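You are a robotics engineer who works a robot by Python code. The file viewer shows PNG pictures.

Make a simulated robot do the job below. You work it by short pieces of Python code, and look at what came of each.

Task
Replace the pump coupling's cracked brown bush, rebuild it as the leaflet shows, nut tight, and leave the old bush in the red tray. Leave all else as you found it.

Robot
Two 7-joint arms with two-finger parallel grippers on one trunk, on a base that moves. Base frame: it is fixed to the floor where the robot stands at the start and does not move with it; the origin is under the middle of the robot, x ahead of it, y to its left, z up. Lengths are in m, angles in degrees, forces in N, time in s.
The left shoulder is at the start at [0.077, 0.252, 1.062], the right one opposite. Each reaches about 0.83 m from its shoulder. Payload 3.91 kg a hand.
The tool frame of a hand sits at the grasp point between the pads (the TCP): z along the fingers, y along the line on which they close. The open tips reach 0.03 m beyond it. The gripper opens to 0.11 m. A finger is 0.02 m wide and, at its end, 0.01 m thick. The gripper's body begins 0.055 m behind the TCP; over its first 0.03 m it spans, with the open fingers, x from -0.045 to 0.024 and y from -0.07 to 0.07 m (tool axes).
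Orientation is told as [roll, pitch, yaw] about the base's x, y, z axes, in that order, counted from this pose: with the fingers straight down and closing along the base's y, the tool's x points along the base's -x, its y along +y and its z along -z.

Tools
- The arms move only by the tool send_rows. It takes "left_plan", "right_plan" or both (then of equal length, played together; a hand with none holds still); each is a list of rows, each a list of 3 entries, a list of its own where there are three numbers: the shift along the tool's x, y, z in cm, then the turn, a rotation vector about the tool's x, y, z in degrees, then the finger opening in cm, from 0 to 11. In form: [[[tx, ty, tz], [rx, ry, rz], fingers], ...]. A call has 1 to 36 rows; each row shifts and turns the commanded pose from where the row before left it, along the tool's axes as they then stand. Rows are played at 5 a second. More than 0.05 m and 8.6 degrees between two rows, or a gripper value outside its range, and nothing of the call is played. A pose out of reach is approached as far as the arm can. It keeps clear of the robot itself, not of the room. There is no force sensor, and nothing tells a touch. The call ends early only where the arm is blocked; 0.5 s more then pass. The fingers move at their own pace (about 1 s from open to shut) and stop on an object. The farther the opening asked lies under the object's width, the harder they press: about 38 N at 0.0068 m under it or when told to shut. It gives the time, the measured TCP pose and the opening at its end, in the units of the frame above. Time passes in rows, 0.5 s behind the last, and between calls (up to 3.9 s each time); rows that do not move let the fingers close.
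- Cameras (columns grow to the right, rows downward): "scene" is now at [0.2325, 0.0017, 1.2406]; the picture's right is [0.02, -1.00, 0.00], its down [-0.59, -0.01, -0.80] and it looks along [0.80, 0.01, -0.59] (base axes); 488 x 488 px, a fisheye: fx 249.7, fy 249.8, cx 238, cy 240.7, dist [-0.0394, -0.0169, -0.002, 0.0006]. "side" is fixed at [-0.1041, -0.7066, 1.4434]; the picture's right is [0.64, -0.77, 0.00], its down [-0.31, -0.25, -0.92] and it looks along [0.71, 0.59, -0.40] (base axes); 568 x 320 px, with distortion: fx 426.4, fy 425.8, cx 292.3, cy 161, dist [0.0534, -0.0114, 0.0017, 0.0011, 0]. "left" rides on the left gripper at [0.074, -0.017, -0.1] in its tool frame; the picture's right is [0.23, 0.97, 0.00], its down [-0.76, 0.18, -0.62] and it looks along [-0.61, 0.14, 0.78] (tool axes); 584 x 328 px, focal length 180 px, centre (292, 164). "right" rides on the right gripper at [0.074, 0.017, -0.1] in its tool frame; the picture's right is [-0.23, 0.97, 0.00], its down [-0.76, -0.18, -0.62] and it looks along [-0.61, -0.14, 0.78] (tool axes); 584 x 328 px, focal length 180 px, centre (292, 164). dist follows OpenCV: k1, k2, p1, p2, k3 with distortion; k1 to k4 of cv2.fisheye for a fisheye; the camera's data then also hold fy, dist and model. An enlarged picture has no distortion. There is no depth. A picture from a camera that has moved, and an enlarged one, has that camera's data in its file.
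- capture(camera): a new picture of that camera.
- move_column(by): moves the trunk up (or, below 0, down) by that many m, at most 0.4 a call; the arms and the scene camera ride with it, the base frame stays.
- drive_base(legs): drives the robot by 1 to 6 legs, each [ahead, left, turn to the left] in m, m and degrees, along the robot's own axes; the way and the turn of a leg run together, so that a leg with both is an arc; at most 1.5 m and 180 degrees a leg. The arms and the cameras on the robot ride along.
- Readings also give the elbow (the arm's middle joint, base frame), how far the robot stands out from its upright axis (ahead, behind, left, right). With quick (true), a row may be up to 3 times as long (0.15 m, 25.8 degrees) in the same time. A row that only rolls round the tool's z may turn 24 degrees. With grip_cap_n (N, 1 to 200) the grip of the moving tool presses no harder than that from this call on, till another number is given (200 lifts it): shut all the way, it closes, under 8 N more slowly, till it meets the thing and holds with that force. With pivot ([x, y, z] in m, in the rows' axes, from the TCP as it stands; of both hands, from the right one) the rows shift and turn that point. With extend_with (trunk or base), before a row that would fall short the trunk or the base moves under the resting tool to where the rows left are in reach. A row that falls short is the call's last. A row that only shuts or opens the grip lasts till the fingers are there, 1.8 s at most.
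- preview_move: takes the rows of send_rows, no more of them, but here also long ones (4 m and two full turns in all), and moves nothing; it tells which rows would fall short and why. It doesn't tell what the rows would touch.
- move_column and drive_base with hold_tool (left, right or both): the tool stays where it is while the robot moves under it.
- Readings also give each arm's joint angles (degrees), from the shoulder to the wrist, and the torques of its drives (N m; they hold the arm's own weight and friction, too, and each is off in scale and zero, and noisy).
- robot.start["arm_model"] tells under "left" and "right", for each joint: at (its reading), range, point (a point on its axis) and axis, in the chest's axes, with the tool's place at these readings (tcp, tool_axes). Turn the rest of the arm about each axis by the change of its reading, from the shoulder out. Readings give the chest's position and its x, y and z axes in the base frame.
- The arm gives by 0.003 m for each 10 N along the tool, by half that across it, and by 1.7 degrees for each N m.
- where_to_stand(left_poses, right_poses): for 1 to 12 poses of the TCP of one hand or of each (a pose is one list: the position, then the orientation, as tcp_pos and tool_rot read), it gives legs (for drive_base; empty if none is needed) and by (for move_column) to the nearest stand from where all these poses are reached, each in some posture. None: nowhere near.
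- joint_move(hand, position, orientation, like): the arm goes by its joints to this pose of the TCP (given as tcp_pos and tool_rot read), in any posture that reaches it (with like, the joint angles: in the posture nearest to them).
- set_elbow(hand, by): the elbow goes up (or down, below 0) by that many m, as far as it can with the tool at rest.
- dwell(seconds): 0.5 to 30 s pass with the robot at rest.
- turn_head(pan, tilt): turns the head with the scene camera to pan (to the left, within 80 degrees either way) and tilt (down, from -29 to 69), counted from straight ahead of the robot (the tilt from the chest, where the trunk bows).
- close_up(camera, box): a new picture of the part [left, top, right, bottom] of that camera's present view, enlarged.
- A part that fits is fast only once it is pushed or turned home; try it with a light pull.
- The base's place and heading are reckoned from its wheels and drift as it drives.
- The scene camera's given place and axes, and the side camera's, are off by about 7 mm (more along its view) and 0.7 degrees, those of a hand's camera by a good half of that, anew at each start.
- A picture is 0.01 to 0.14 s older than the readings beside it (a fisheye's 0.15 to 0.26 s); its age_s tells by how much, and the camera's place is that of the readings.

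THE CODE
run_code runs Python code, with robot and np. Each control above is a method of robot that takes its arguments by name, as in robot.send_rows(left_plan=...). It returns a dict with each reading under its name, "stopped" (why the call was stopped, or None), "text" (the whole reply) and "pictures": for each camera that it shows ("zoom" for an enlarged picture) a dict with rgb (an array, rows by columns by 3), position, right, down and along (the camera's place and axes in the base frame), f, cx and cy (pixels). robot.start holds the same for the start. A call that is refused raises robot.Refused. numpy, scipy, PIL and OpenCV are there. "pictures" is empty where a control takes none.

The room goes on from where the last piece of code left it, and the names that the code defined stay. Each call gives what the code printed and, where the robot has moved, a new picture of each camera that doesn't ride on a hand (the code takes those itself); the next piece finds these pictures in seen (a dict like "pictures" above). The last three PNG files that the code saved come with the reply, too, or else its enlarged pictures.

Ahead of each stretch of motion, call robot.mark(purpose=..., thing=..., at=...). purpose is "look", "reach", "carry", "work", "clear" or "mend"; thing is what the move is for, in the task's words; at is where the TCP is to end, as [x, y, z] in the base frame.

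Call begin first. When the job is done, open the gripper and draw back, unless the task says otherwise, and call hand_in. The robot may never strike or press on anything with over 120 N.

Request:
begin()

```text
The code runs in /workdir/runs/start0.
time: 0.0
left_tcp_pos: [0.4448, 0.218, 1.0558]
left_tool_rot: [0.1, 0.0, 0.0]
left_gripper_width: 0.1099
left_joint angles: [129.6, 45.0, -65.7, 111.1, -73.3, 115.2, -109.0]
left_joint torques: [16.47, -0.23, 6.72, -0.37, -0.1, -0.03, 0.1]
left_elbow: [0.3288, 0.4683, 1.1046]
right_tcp_pos: [0.3318, -0.1537, 1.0658]
right_tool_rot: [0.0, 0.0, 0.0]
right_gripper_width: 0.1102
right_joint angles: [128.8, 35.7, -55.8, 128.2, -60.0, 115.2, -78.9]
right_joint torques: [13.29, 0.24, 6.5, -0.74, 0.18, 0.16, 0.23]
right_elbow: [0.3588, -0.4263, 1.1098]
trunk travel left (down, up): [-0.325, 0.189]
robot x, y, heading: [0.0034, 0.0014, -0.1]
stands out: [0.492, 0.311, 0.542, 0.502]
chest position: [0.0587, -0.0, 1.0731]
chest axes: [[0.8457, 0.0, -0.5337], [0.0, 1.0, 0.0], [0.5337, 0.0, 0.8457]]
head pan, tilt: [1.0, 36.5]
at 0 s; pictures: scene, side
```

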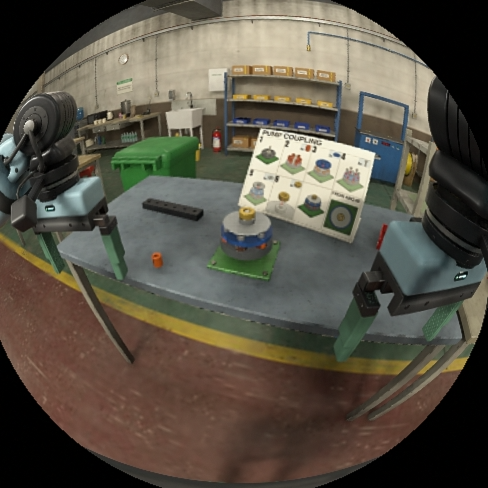

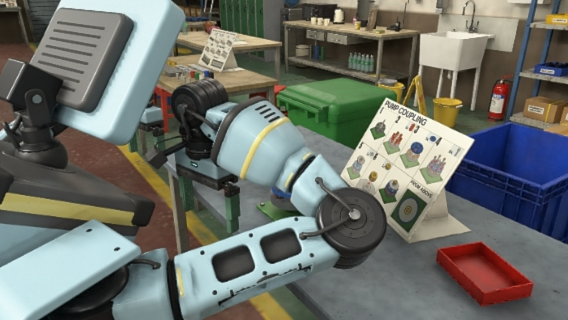

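```python
import numpy as np, cv2, json
from PIL import Image
print(robot.start.keys())
print(robot.start['arm_model'])
def save(p,name,scale=1):
    im=Image.fromarray(np.asarray(p['rgb']).astype(np.uint8))
    if scale!=1: im=im.resize((int(im.width*scale),int(im.height*scale)),Image.LANCZOS)
    im.save(name)
r=robot.close_up(camera='scene',box=[230,115,385,250]); print(r['text']); z1=r['pictures']['zoom']; save(z1,'z1.png')
r=robot.close_up(camera='scene',box=[200,195,290,285]); z2=r['pictures']['zoom']; save(z2,'z2.png')
r=robot.close_up(camera='side',box=[335,90,485,250]); z3=r['pictures']['zoom']; save(z3,'z3.png')
print({k:v for k,v in z1.items() if k!='rgb'}, z1['rgb'].shape)
```

```text
dict_keys(['stopped', 'text', 'time', 'left_tcp_pos', 'left_tool_rot', 'left_gripper_width', 'left_joint angles', 'left_joint torques', 'left_elbow', 'right_tcp_pos', 'right_tool_rot', 'right_gripper_width', 'right_joint angles', 'right_joint torques', 'right_elbow', 'trunk travel left (down, up)', 'robot x, y, heading', 'stands out', 'chest position', 'chest axes', 'head pan, tilt', 'pictures', 'arm_model'])
{'left': {'at': [129.6, 44.95, -65.68, 111.06, -73.29, 115.16, -108.98], 'range': [[-66.0, 170.0], [-23.0, 147.0], [-147.0, 147.0], [2.0, 144.0], [-164.0, 164.0], [-115.0, 115.0], [-172.0, 172.0]], 'point': [[0.02, 0.182, 0.0], [0.02, 0.252, 0.0], [0.0744, 0.3225, 0.045], [0.2085, 0.4678, 0.172], [0.2284, 0.3965, 0.2433], [0.233, 0.2177, 0.3513], [0.2624, 0.2177, 0.3048]], 'axis': [[0.0, -1.0, 0.0], [-0.6375, 0.0, 0.7705], [-0.5453, -0.7065, -0.4511], [0.8051, -0.2914, -0.5167], [-0.022, 0.8557, -0.517], [0.7992, 0.3258, 0.5051], [-0.5343, 0.0001, 0.8453]], 'slides': [False, False, False, False, False, False, False], 'tcp': [0.3345, 0.2177, 0.1907], 'tool_axes': [[-0.8453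, -0.0005, -0.5343], [-0.0004, 1.0, -0.0004], [0.5343, -0.0001, -0.8453]]}, 'right': {'at': [128.82, 35.68, -55.77, 128.24, -59.99, 115.16, -78.92], 'range': [[-66.0, 170.0], [-23.0, 147.0], [-147.0, 147.0], [2.0, 144.0], [-164.0, 164.0], [-115.0, 115.0], [-172.0, 172.0]], 'point': [[0.02, -0.182, 0.0], [0.02, -0.252, 0.0], [0.0832, -0.3102, 0.0508], [0.2313, -0.426, 0.1917], [0.2099, -0.3399, 0.2436], [0.1319, -0.1543, 0.2993], [0.1612, -0.1543, 0.2528]], 'axis': [[0.0, -1.0, 0.0], [0.6269, 0.0, -0.7791], [0.6328, -0.5833, 0.5092], [-0.7739, -0.457, 0.4384], [-0.3736, 0.8885, 0.2665], [-0.8299, -0.1918, -0.524], [0.534, -0.0004, -0.8455]], 'slides': [False, False, False, False, False, False, False], 'tcp': [0.2333, -0.1544, 0.1387], 'tool_axes': [[-0.8455, 0.0004, -0.534], [0.0006, 1.0, -0.0001], [0.534, -0.0004, -0.8455]]}}
2.39 times; it has an f, cx and cy of its own
{'position': array([0.2325, 0.0017, 1.2406]), 'right': array([ 0.0179, -0.9998,  0.    ]), 'down': array([-0.5945, -0.0106, -0.804 ]), 'along': array([ 0.8039,  0.0144, -0.5946]), 'f': 595.6, 'cx': 21.1, 'cy': 430.6, 'age_s': 0.188} (488, 488, 3)
at 0 s; pictures: z1.png, z2.png, z3.png
```

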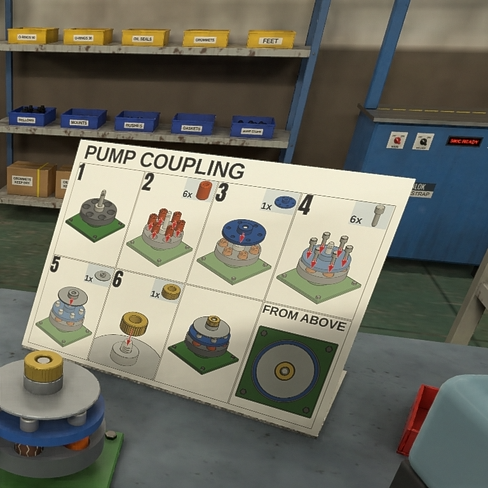

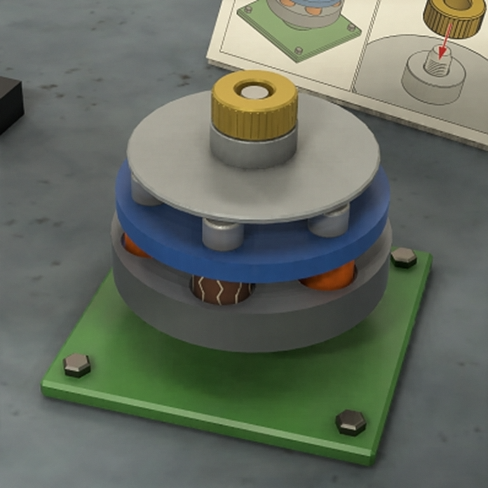

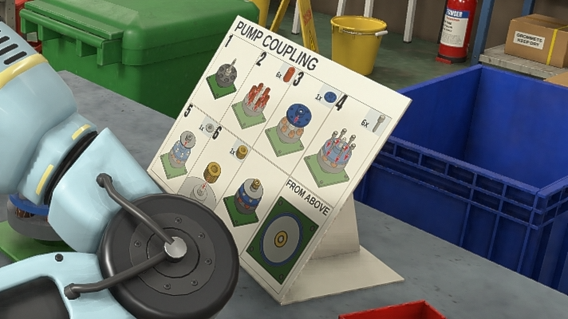

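```python
def zoom(cam,box,name=None,scale=1):
    r=robot.close_up(camera=cam,box=box); p=r['pictures']['zoom']
    if name: save(p,name,scale)
    return p
a=zoom('scene',[245,135,310,200],'a.png',2)
b=zoom('scene',[300,145,370,215],'b.png',2)
c=zoom('scene',[238,172,308,232],'c.png',2)
```

```text
at 0 s; pictures: a.png, b.png, c.png
```

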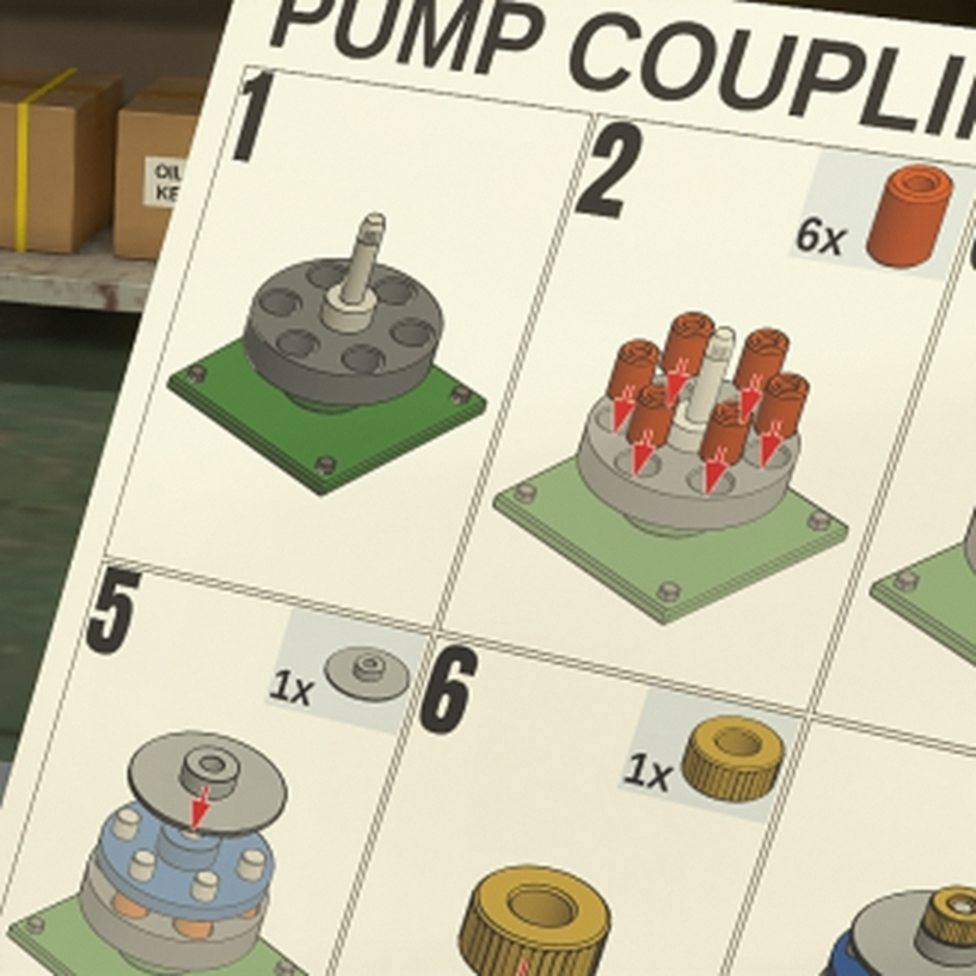

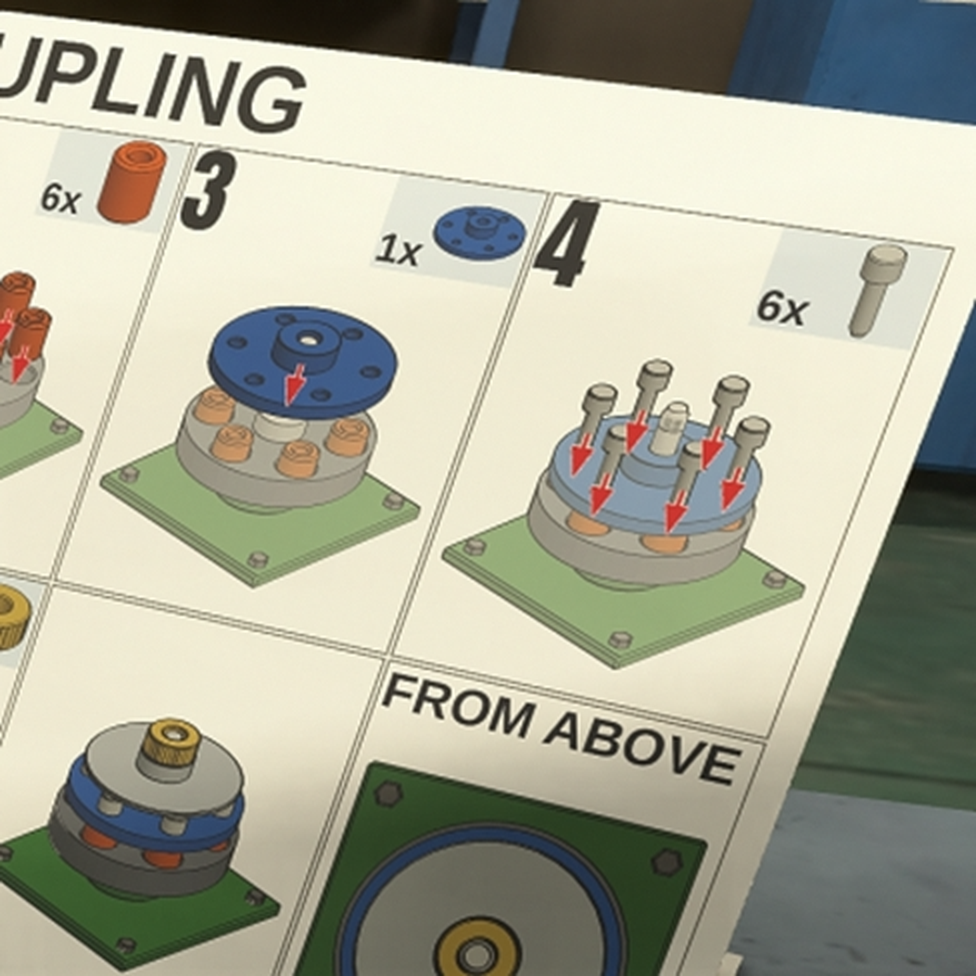

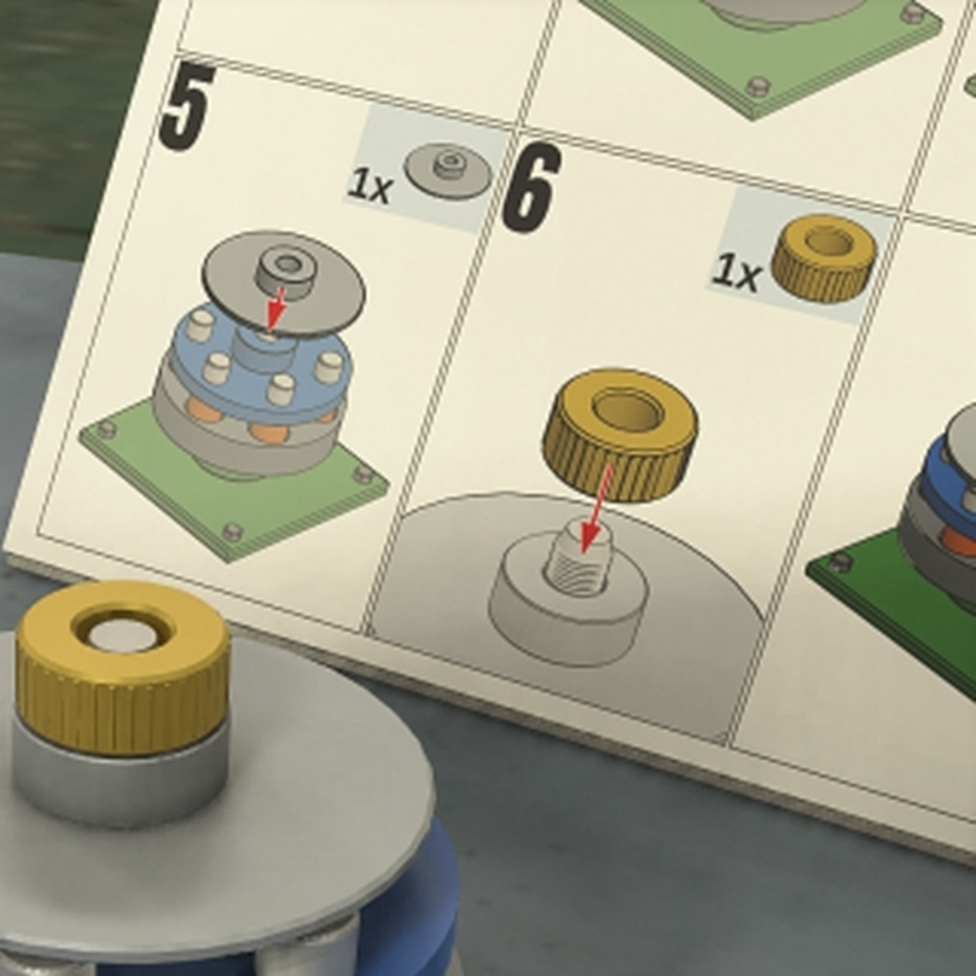

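```python
a=zoom('scene',[130,185,215,275],'a.png',2)
r=robot.capture(camera='left'); L0=r['pictures']['left']; save(L0,'l.png',2)
r=robot.capture(camera='right'); R0=r['pictures']['right']; save(R0,'r.png',2)
print({k:v for k,v in L0.items() if k!='rgb'})
print({k:v for k,v in R0.items() if k!='rgb'})
print({k:{kk:vv for kk,vv in v.items() if kk!='rgb'} for k,v in robot.start['pictures'].items()})
```

```text
{'position': array([0.3725, 0.2   , 1.1555]), 'right': array([-2.281e-01,  9.736e-01, -5.000e-04]), 'down': array([0.7619, 0.1788, 0.6225]), 'along': array([ 0.6061,  0.1416, -0.7826]), 'f': 180.1, 'cx': 292.0, 'cy': 164.0, 'age_s': 0.12}
{'position': array([ 0.258 , -0.1369,  1.1637]), 'right': array([ 2.256e-01,  9.742e-01, -8.000e-04]), 'down': array([ 0.762 , -0.176 ,  0.6232]), 'along': array([ 0.607 , -0.1412, -0.7821]), 'f': 180.1, 'cx': 292.0, 'cy': 164.0, 'age_s': 0.105}
{'scene': {'position': array([0.2325, 0.0017, 1.2406]), 'right': array([ 0.0179, -0.9998,  0.    ]), 'down': array([-0.5945, -0.0106, -0.804 ]), 'along': array([ 0.8039,  0.0144, -0.5946]), 'f': 249.7, 'cx': 238.0, 'cy': 240.7, 'fy': 249.8, 'dist': array([-0.0394, -0.0169, -0.002 ,  0.0006]), 'model': 'fisheye', 'age_s': 0.188}, 'right': {'position': array([ 0.258 , -0.1369,  1.1637]), 'right': array([ 2.256e-01,  9.742e-01, -8.000e-04]), 'down': array([ 0.762 , -0.176 ,  0.6232]), 'along': array([ 0.607 , -0.1412, -0.7821]), 'f': 180.1, 'cx': 292.0, 'cy': 164.0, 'age_s': 0.105}, 'left': {'position': array([0.3725, 0.2   , 1.1555]), 'right': array([-2.281e-01,  9.736e-01, -5.000e-04]), 'down': array([0.7619, 0.1788, 0.6225]), 'along': array([ 0.6061,  0.1416, -0.7826]), 'f': 180.1, 'cx': 292.0, 'cy': 164.0, 'age_s': 0.12}, 'side': {'position': array([-0.1041, -0.7066,  1.4434]), 'right':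 array([ 0.6376, -0.7704,  0.    ]), 'down': array([-0.3062, -0.2534, -0.9176]), 'along': array([ 0.7069,  0.5851, -0.3975]), 'f': 426.4, 'cx': 292.3, 'cy': 161.0, 'fy': 425.8, 'dist': array([ 0.0534, -0.0114,  0.0017,  0.0011,  0.    ]), 'model': 'radial', 'age_s': 0.138}}
at 0 s; pictures: a.png, l.png, r.png
```

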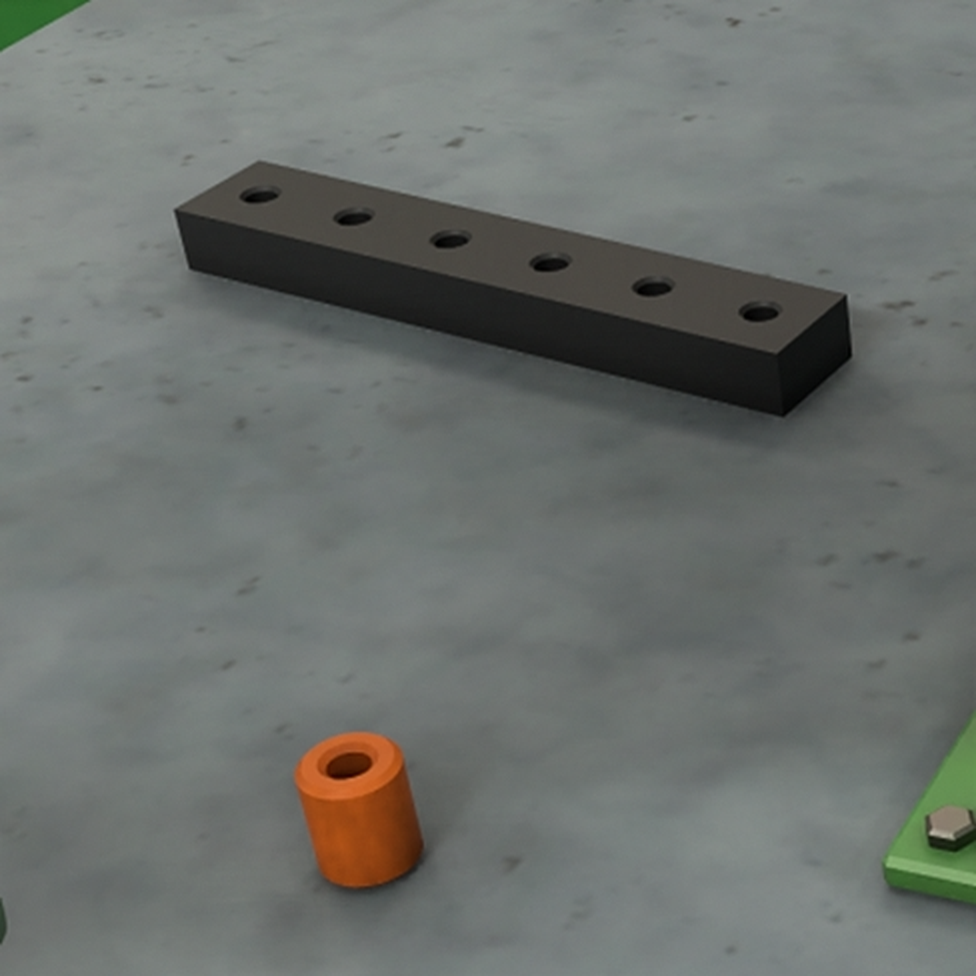

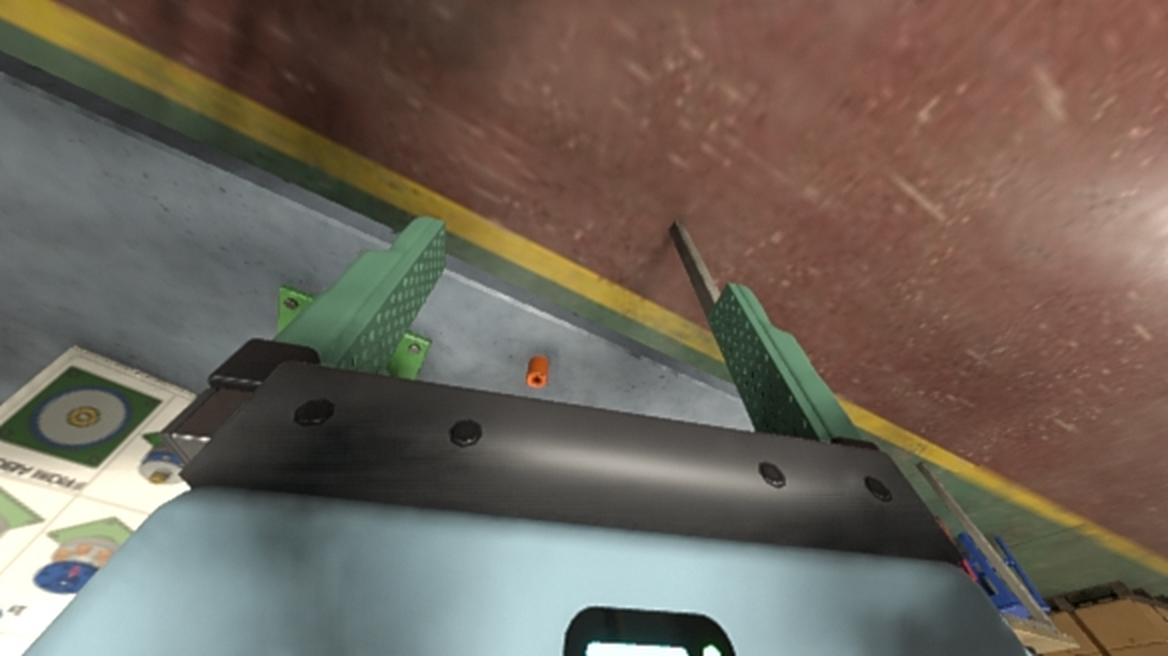

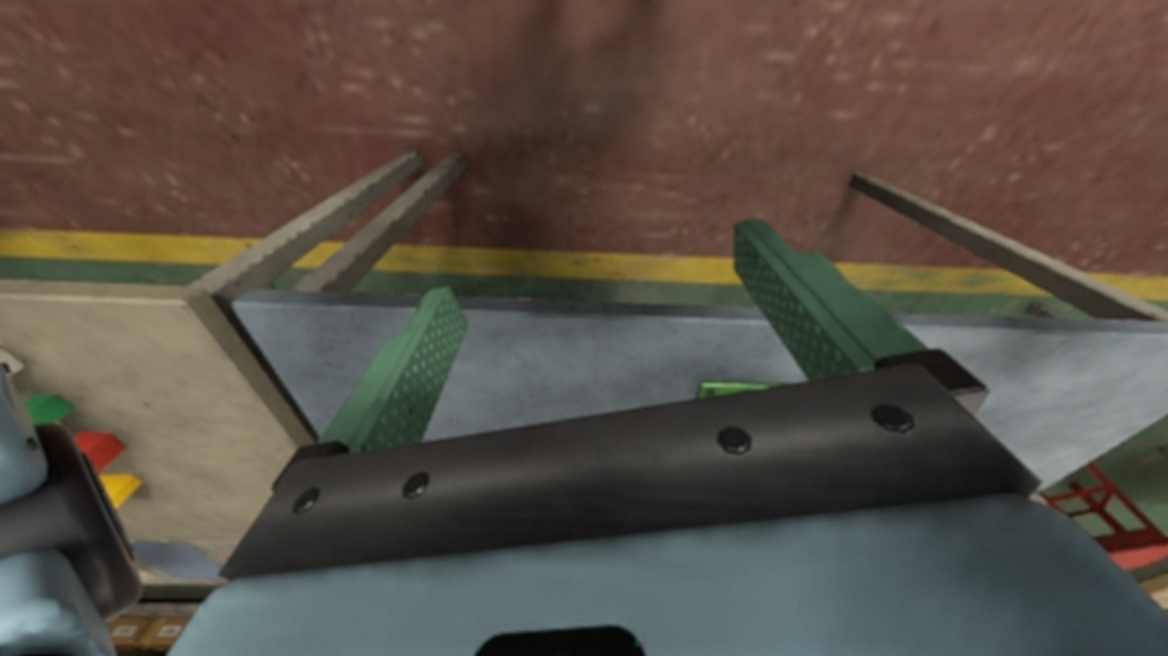

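```python
from scipy.spatial.transform import Rotation as Rot
from scipy.optimize import least_squares
def ray(p,u,v):
    if 'dist' in p and p.get('model')=='fisheye':
        K=np.array([[p['f'],0,p['cx']],[0,p['fy'],p['cy']],[0,0,1.]])
        x,y=cv2.fisheye.undistortPoints(np.array([[[u,v]]],float),K,np.array(p['dist'],float))[0,0]
    elif 'dist' in p:
        K=np.array([[p['f'],0,p['cx']],[0,p['fy'],p['cy']],[0,0,1.]])
        x,y=cv2.undistortPoints(np.array([[[u,v]]],float),K,np.array(p['dist'],float))[0,0]
    else:
        x=(u-p['cx'])/p['f']; y=(v-p['cy'])/p.get('fy',p['f'])
    d=np.array(p['right'])*x+np.array(p['down'])*y+np.array(p['along'])
    return np.array(p['position'],float), d/np.linalg.norm(d)
def proj(p,X):
    X=np.atleast_2d(np.array(X,float))-np.array(p['position'])
    c=np.stack([X@np.array(p['right']),X@np.array(p['down']),X@np.array(p['along'])],1)
    if 'dist' in p:
        K=np.array([[p['f'],0,p['cx']],[0,p['fy'],p['cy']],[0,0,1.]])
        if p.get('model')=='fisheye':
            return cv2.fisheye.projectPoints(c[None],np.zeros(3),np.zeros(3),K,np.array(p['dist'],float))[0].reshape(-1,2)
        return cv2.projectPoints(c,np.zeros(3),np.zeros(3),K,np.array(p['dist'],float))[0].reshape(-1,2)
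    return np.stack([p['cx']+p['f']*c[:,0]/c[:,2],p['cy']+p.get('fy',p['f'])*c[:,1]/c[:,2]],1)
def onz(p,u,v,z):
    o,d=ray(p,u,v); return o+d*(z-o[2])/d[2]
def tri(*obs):
    A=np.zeros((3,3));b=np.zeros(3);rs=[]
    for p,u,v in obs:
        o,d=ray(p,u,v);M=np.eye(3)-np.outer(d,d);A+=M;b+=M@o;rs.append((o,M))
    X=np.linalg.solve(A,b)
    return X,[float(np.linalg.norm(M@(X-o))) for o,M in rs]
np.set_printoptions(precision=4,suppress=True,linewidth=160)
Zb=a
Zc=z2
Lz=zoom('left',[120,130,300,220],'lz.png',2)
Sz=zoom('side',[230,160,330,235],'sz.png',2)
Sz2=zoom('side',[380,200,560,320],'sz2.png',2)
for p in (Lz,Sz,Sz2,Zb,Zc): print({k:v for k,v in p.items() if k in('f','cx','cy','along')},p['rgb'].shape)
```

```text
{'along': array([ 0.6061,  0.1416, -0.7826]), 'f': 584.3, 'cx': 558.0, 'cy': 128.3} (328, 584, 3)
{'along': array([ 0.7069,  0.5851, -0.3975]), 'f': 1814.9, 'cx': 336.3, 'cy': 4.4} (319, 568, 3)
{'along': array([ 0.7069,  0.5851, -0.3975]), 'f': 1140.0, 'cx': -182.3, 'cy': -101.7} (319, 568, 3)
{'along': array([ 0.8039,  0.0144, -0.5946]), 'f': 1235.9, 'cx': 595.5, 'cy': 303.5} (488, 488, 3)
{'along': array([ 0.8039,  0.0144, -0.5946]), 'f': 1316.0, 'cx': 204.9, 'cy': 247.5} (488, 488, 3)
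at 0 s; pictures: lz.png, sz.png, sz2.png
```

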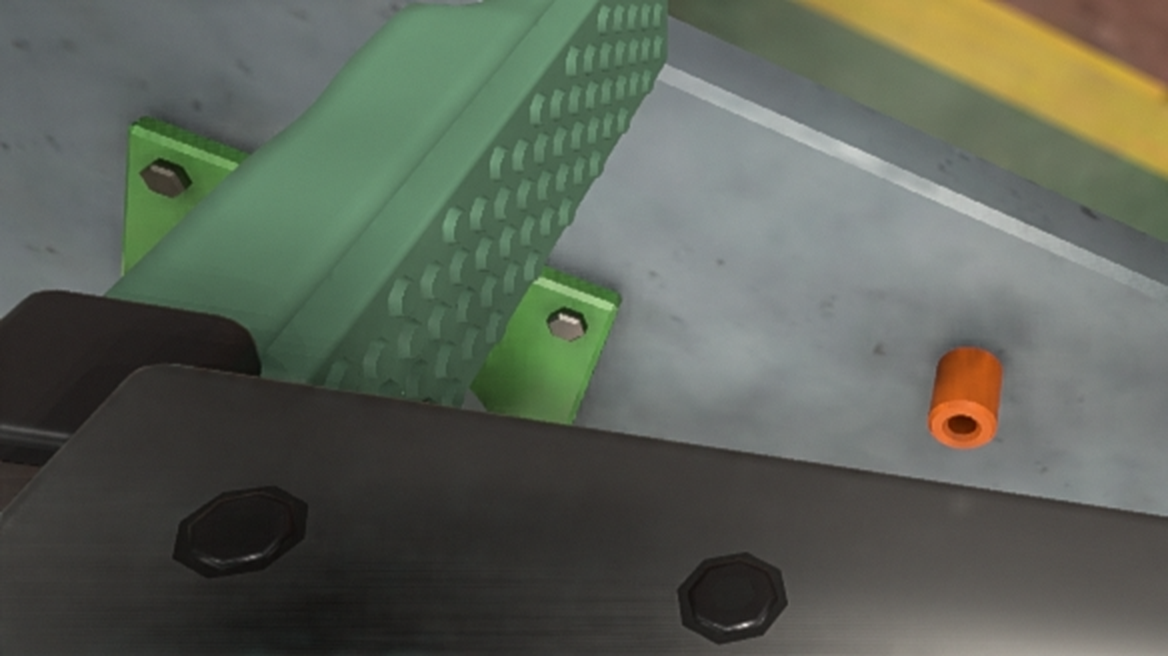

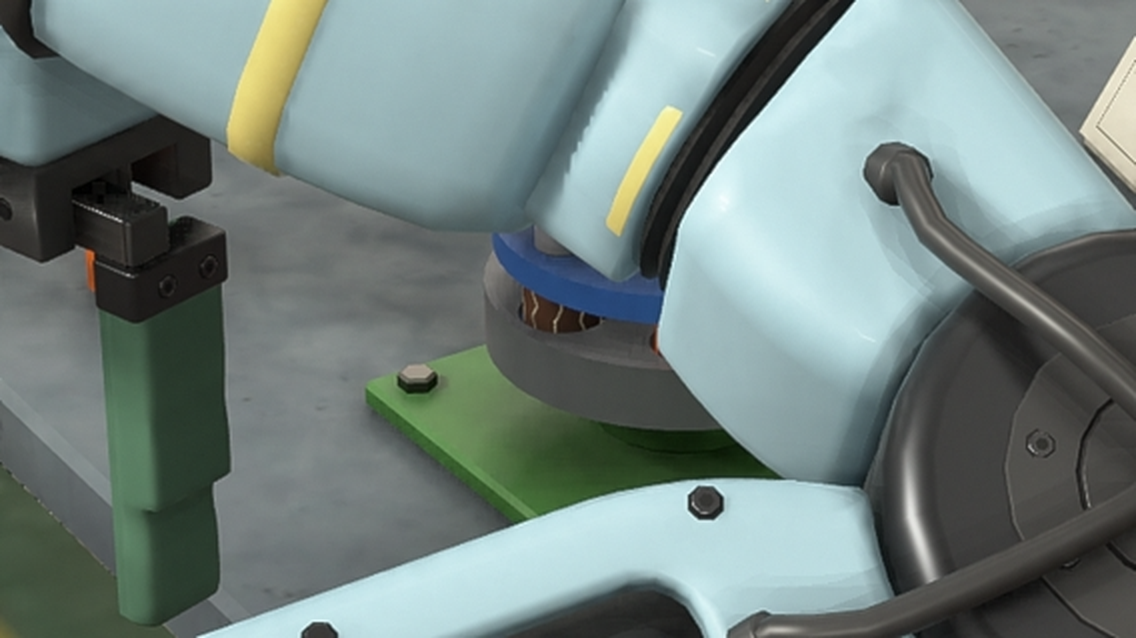

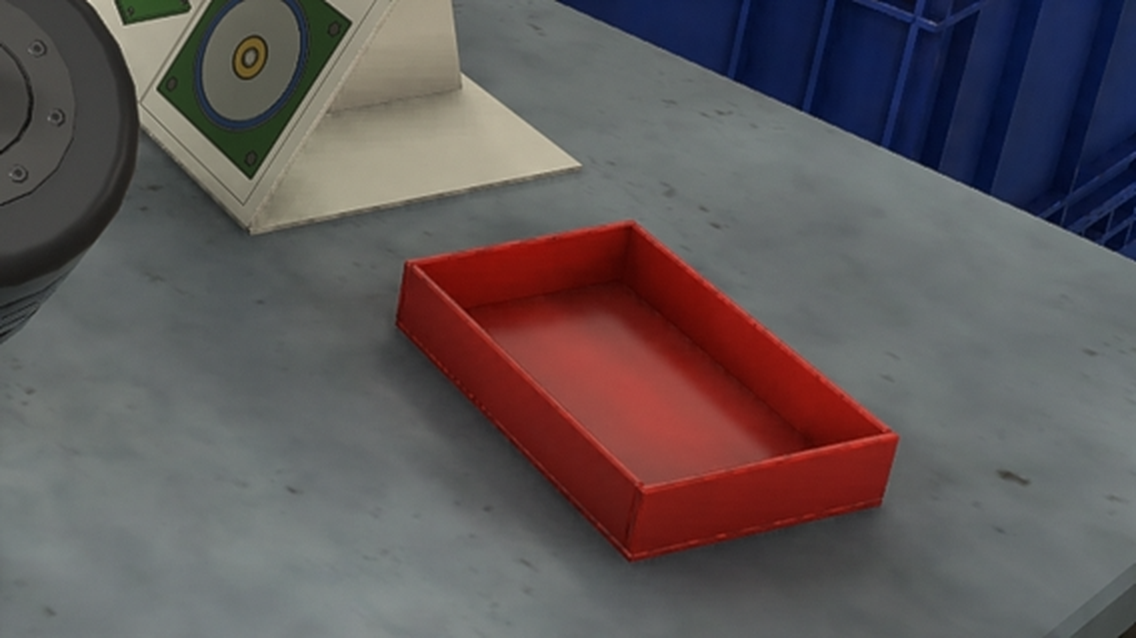

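```python
print('bolt FL',tri((Zc,76.5,362),(Lz,567/2,326/2),(Sz,417/2,373/2)))
print('bolt FL',tri((Zc,76.5,362),(Lz,567/2,326/2)))
print('bolt FL',tri((Zc,76.5,362),(Sz,417/2,373/2)))
print('bolt FR',tri((Zc,351,419),(Lz,165/2,181/2)))
print('bush top',tri((Zb,349/2,763/2),(Lz,962/2,425/2)))
print('leaflet corner',tri((z1,318,437),(Sz2,251/2,233/2)))
print('leaflet corner top right',tri((z1,416,180),(z3,411,99)))
print('leaflet corner top left',tri((z1,80,140),(z3,238,15)))
```

```text
bolt FL (array([0.6973, 0.0693, 0.8288]), [0.0012079704825183881, 0.005518600159259827, 0.005478484783498922])
bolt FL (array([0.6957, 0.0696, 0.8341]), [0.002757671855736257, 0.0027576718557364185])
bolt FL (array([0.6976, 0.0711, 0.8251]), [0.002728422561970682, 0.002728422561970637])
bolt FR (array([ 0.6578, -0.0556,  0.8358]), [0.0025314466147817265, 0.0025314466147818857])
bush top (array([0.6986, 0.2176, 0.8487]), [0.0028919478962199765, 0.0028919478962197253])
leaflet corner (array([ 0.8055, -0.3428,  0.81  ]), [0.0016184296354177776, 0.0016184296354175404])
leaflet corner top right (array([ 0.9339, -0.4216,  1.0737]), [0.0017063053053342422, 0.0017063053053346495])
leaflet corner top left (array([ 1.1579, -0.0648,  1.072 ]), [0.0022601425666761788, 0.0022601425666766792])
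at 0 s; pictures: none, as the robot has not moved
```

```python
zb=0.830
B=[onz(Zc,76.5,362,zb),onz(Zc,351,419,zb),onz(Zc,404,255,zb)]
print(B, np.linalg.norm(B[0]-B[1]),np.linalg.norm(B[1]-B[2]))
C=(B[0]+B[2])/2; print('centre',C)
def atx(p,u,v,xy):
    o,d=ray(p,u,v); t=((np.array(xy[:2])-o[:2])@d[:2])/(d[:2]@d[:2]); return o+t*d
print('nut top',atx(Zc,255,91,C))
for nm,(u0,u1,v) in dict(nut=(211,297,91),cover=(127,381,157),blue=(116,390,195),hub=(111,392,235)).items():
    P=atx(Zc,(u0+u1)/2,v,C); dep=(P-Zc['position'])@Zc['along']; print(nm,P,(u1-u0)/Zc['f']*dep)
for u,v in [(259,194),(352,217),(450,239),(550,263),(653,287),(759,311)]:
    print(onz(Zb,u/2,v/2,0.838))
print('rack corners',[onz(Zb,u/2,v/2,0.815) for u,v in[(190,268),(783,415),(852,356)]])
print('rack h',atx(Zb,779/2,352/2,onz(Zb,783/2,415/2,0.815)))
print('tray',[onz(Sz2,u/2,v/2,0.812) for u,v in[(397,324),(630,560),(882,503)]], atx(Sz2,641/2,487/2,onz(Sz2,630/2,560/2,0.812)))
print('bush', onz(Zb,349/2,763/2,0.845), 109/2/Zb['f']*((onz(Zb,349/2,763/2,0.845)-Zb['position'])@Zb['along']))
S0=robot.start['pictures']['scene']
for uv in [(64,247),(130,282),(240,316),(340,335),(455,340),(150,177),(240,185),(400,215)]: print(uv,onz(S0,*uv,0.815))
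save(S0,'s.png',2)
a=zoom('scene',[205,200,285,262],'a.png',2)
```

```text
[array([0.6962, 0.0703, 0.83  ]), array([ 0.6601, -0.0558,  0.83  ]), array([ 0.7829, -0.0921,  0.83  ])] 0.13116144777921732 0.1280294359300834
centre [ 0.7395 -0.0109  0.83  ]
nut top [ 0.7395 -0.0113  0.9515]
nut [ 0.7395 -0.0108  0.9515] 0.037857473279683675
cover [ 0.7395 -0.0116  0.9172] 0.11575011136049151
blue [ 0.7395 -0.0116  0.8963] 0.12745419789512596
hub [ 0.7395 -0.0114  0.8733] 0.13363040733970008
[1.0167 0.3456 0.838 ]
[0.9999 0.3076 0.838 ]
[0.9845 0.2693 0.838 ]
[0.9681 0.2312 0.838 ]
[0.9523 0.1933 0.838 ]
[0.937  0.1555 0.838 ]
rack corners [array([1.0042, 0.3714, 0.815 ]), array([0.91  , 0.1459, 0.815 ]), array([0.9475, 0.1283, 0.815 ])]
rack h [0.9102 0.1449 0.8384]
tray [array([ 0.7751, -0.4279,  0.812 ]), array([ 0.6866, -0.5595,  0.812 ]), array([ 0.7855, -0.6275,  0.812 ])] [ 0.6863 -0.5578  0.8473]
bush [0.6986 0.2189 0.845 ] 0.02703244748495738
(64, 247) [0.761 0.607 0.815]
(130, 282) [0.6286 0.2802 0.815 ]
(240, 316) [0.5438 0.0031 0.815 ]
(340, 335) [ 0.4846 -0.2043  0.815 ]
(455, 340) [ 0.3938 -0.5467  0.815 ]
(150, 177) [1.327  0.4544 0.815 ]
(240, 185) [1.2028 0.0106 0.815 ]
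(400, 215) [ 1.     -0.6596  0.815 ]
at 0 s; pictures: s.png, a.png
```

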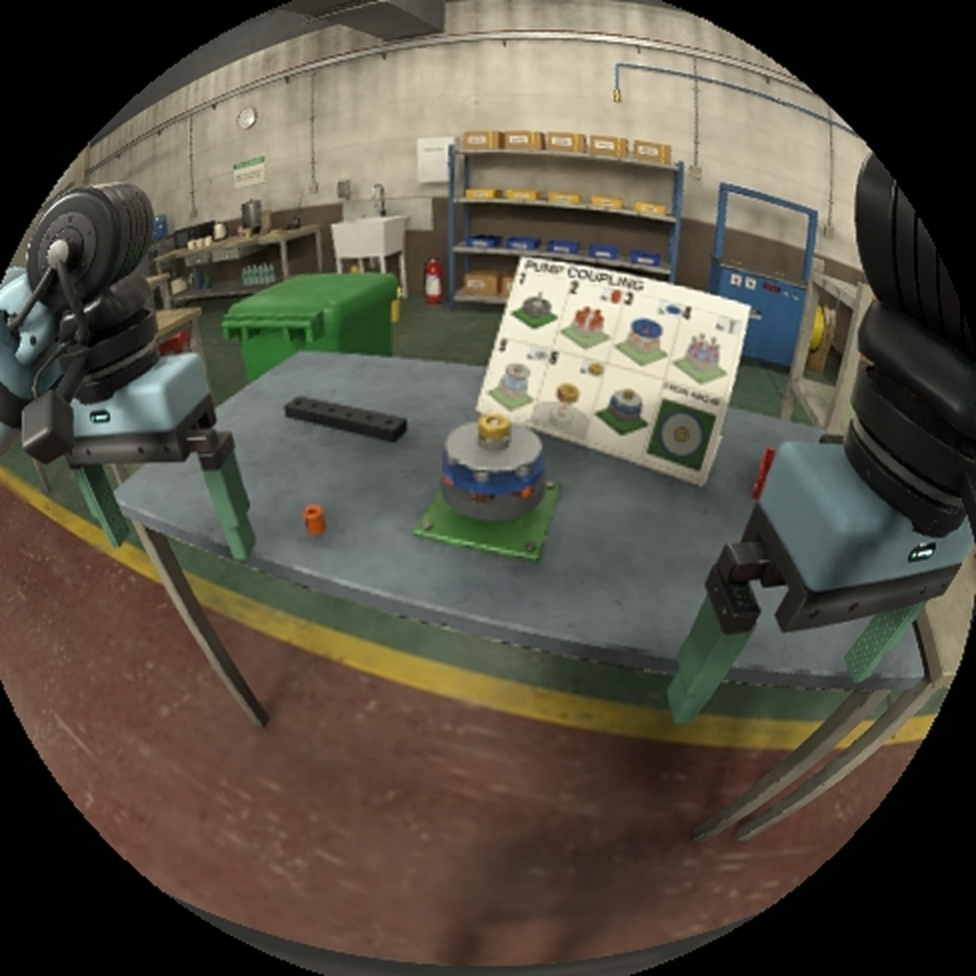

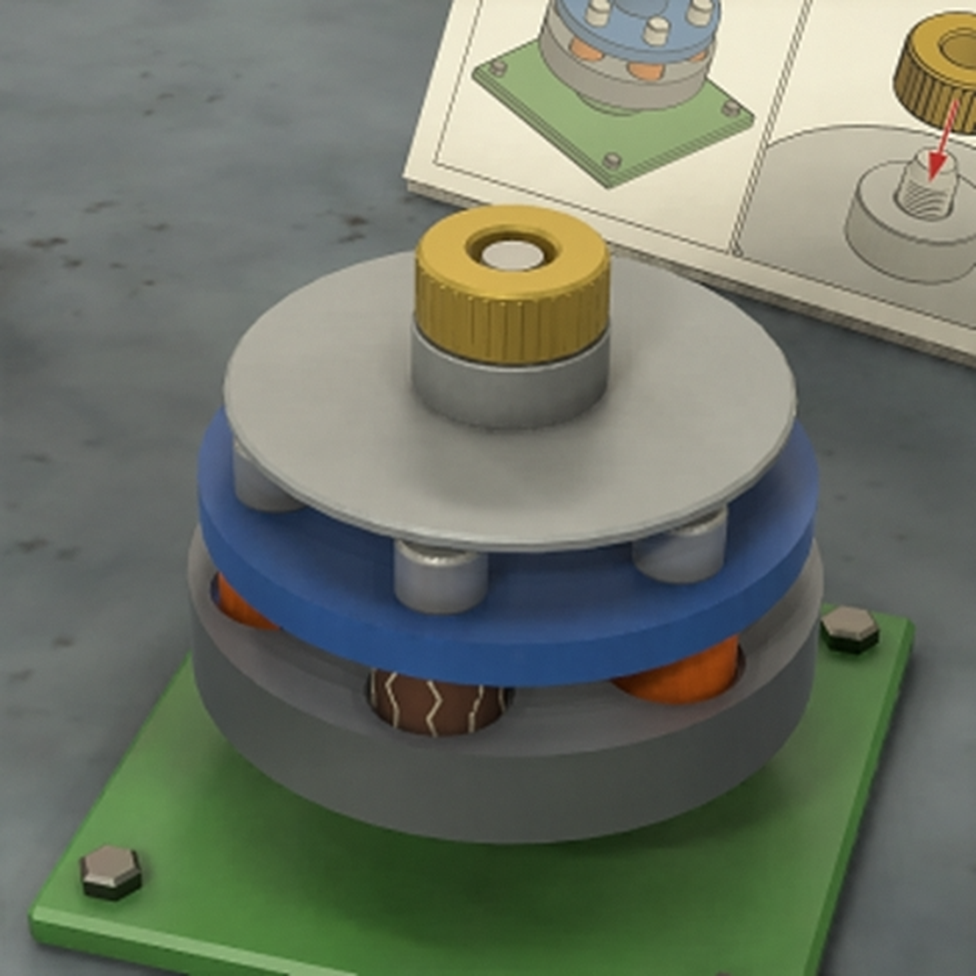

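```python
import inspect
yaw=-16
Lp=[[1.0167,0.3456,0.87,0,0,yaw],[1.0167,0.3456,0.95,0,0,yaw],[0.937,0.1555,0.87,0,0,yaw],[0.70,0.22,0.84,0,0,yaw],[0.785,-0.024,0.92,0,0,yaw],[0.74,-0.06,1.0,0,0,yaw],[0.695,0.0,1.0,0,0,yaw]]
Rp=[[0.74,-0.011,0.96,0,0,yaw],[0.74,-0.011,1.03,0,0,yaw],[0.78,-0.52,0.86,0,0,yaw],[0.65,-0.25,0.84,0,0,yaw],[0.695,0,0.89,0,0,yaw]]
r=robot.where_to_stand(left_poses=Lp,right_poses=Rp); print(r['text'])
r=robot.where_to_stand(left_poses=Lp); print(r['text'])
r=robot.where_to_stand(right_poses=Rp); print(r['text'])
save(robot.start['pictures']['side'],'s.png',2)
```

```text
legs: [[0.375, 0.075, 0.0], [0.0, 0.0, -15.0]]
by: 0.1
legs: [[0.375, 0.075, 0.0], [0.0, 0.0, -15.0]]
by: 0.1
legs: [[0.3, 0.0, 0.0]]
by: 0.0
at 0 s; pictures: scene, side, s.png
```

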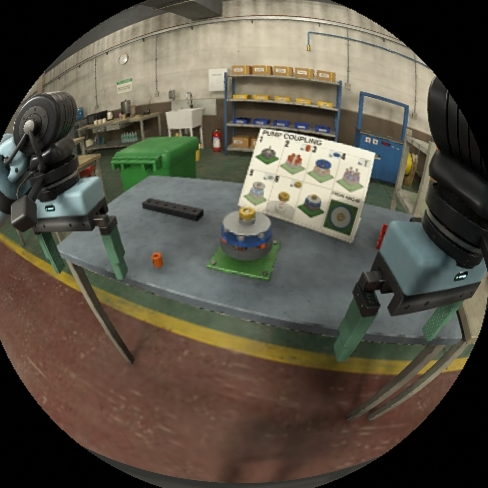

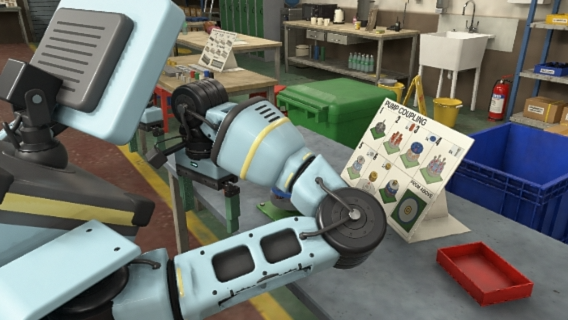

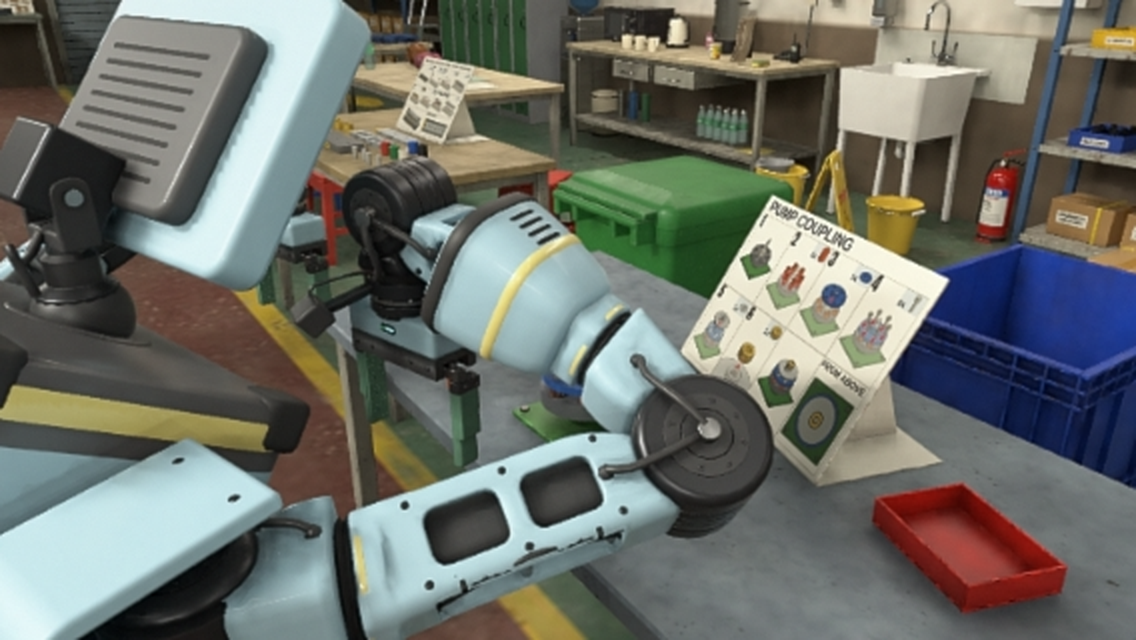

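```python
AM=robot.start['arm_model']
R0tool=np.array([[-1,0,0],[0,1,0],[0,0,-1.]])
def rpy2R(rpy): return Rot.from_euler('xyz',rpy,degrees=True).as_matrix()@R0tool
def R2rpy(R): return Rot.from_matrix(R@R0tool.T).as_euler('xyz',degrees=True)
def fk(hand,q,pts=False):
    m=AM[hand]; R=np.eye(3); t=np.zeros(3); P=[]
    for i in range(7):
        p=np.array(m['point'][i]); a=np.array(m['axis'][i]); a=a/np.linalg.norm(a)
        P.append(R@p+t)
        Ri=Rot.from_rotvec(a*np.radians(q[i]-m['at'][i])).as_matrix()
        t=t+R@(p-Ri@p); R=R@Ri
    T=R@np.array(m['tcp'])+t; A=R@np.array(m['tool_axes']).T
    return (T,A,np.array(P)) if pts else (T,A)
def chest(r): return np.array(r['chest position']),np.array(r['chest axes']).T
cp,cR=chest(robot.start)
for h in('left','right'):
    T,A=fk(h,AM[h]['at']); print(cp+cR@T,(cR@A).round(3))
    print([ (q4,round(np.linalg.norm(fk(h,[0,0,0,q4,0,0,0],True)[2][5]-fk(h,[0,0,0,q4,0,0,0],True)[2][1]),3)) for q4 in(2,20,40,60,90,120,144)])
def ik(hand,pos,Rw,cp,cR,q0,w=0.002):
    rg=np.array(AM[hand]['range'])
    def f(q):
        T,A=fk(hand,q); return np.r_[(cp+cR@T-pos)*100,Rot.from_matrix((cR@A)@Rw.T).as_rotvec()*20,w*(q-q0)]
    s=least_squares(f,np.clip(q0,rg[:,0]+.1,rg[:,1]-.1),bounds=(rg[:,0],rg[:,1]))
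    return s.x,np.linalg.norm(s.fun[:6])
a=zoom('scene',[150,400,330,488],'a.png',1)
for uv in[(238,470),(180,462),(300,462)]: print([onz(S0,*uv,z) for z in(0.25,0.8)])
```

```text
[0.4434 0.2177 1.0559] [[-1.    -0.001  0.001]
 [-0.     1.    -0.   ]
 [-0.001 -0.    -1.   ]]
[(2, np.float64(0.641)), (20, np.float64(0.641)), (40, np.float64(0.622)), (60, np.float64(0.584)), (90, np.float64(0.495)), (120, np.float64(0.373)), (144, np.float64(0.256))]
[ 0.33   -0.1544  1.0659] [[-1.  0.  0.]
 [ 0.  1. -0.]
 [-0. -0. -1.]]
[(2, np.float64(0.641)), (20, np.float64(0.641)), (40, np.float64(0.622)), (60, np.float64(0.584)), (90, np.float64(0.495)), (120, np.float64(0.373)), (144, np.float64(0.256))]
[array([0.1974, 0.0011, 0.25  ]), array([0.2169, 0.0014, 0.8   ])]
[array([0.2117, 0.2129, 0.25  ]), array([0.2232, 0.0956, 0.8   ])]
[array([ 0.2164, -0.2252,  0.25  ]), array([ 0.2253, -0.0992,  0.8   ])]
at 0 s; pictures: a.png
```

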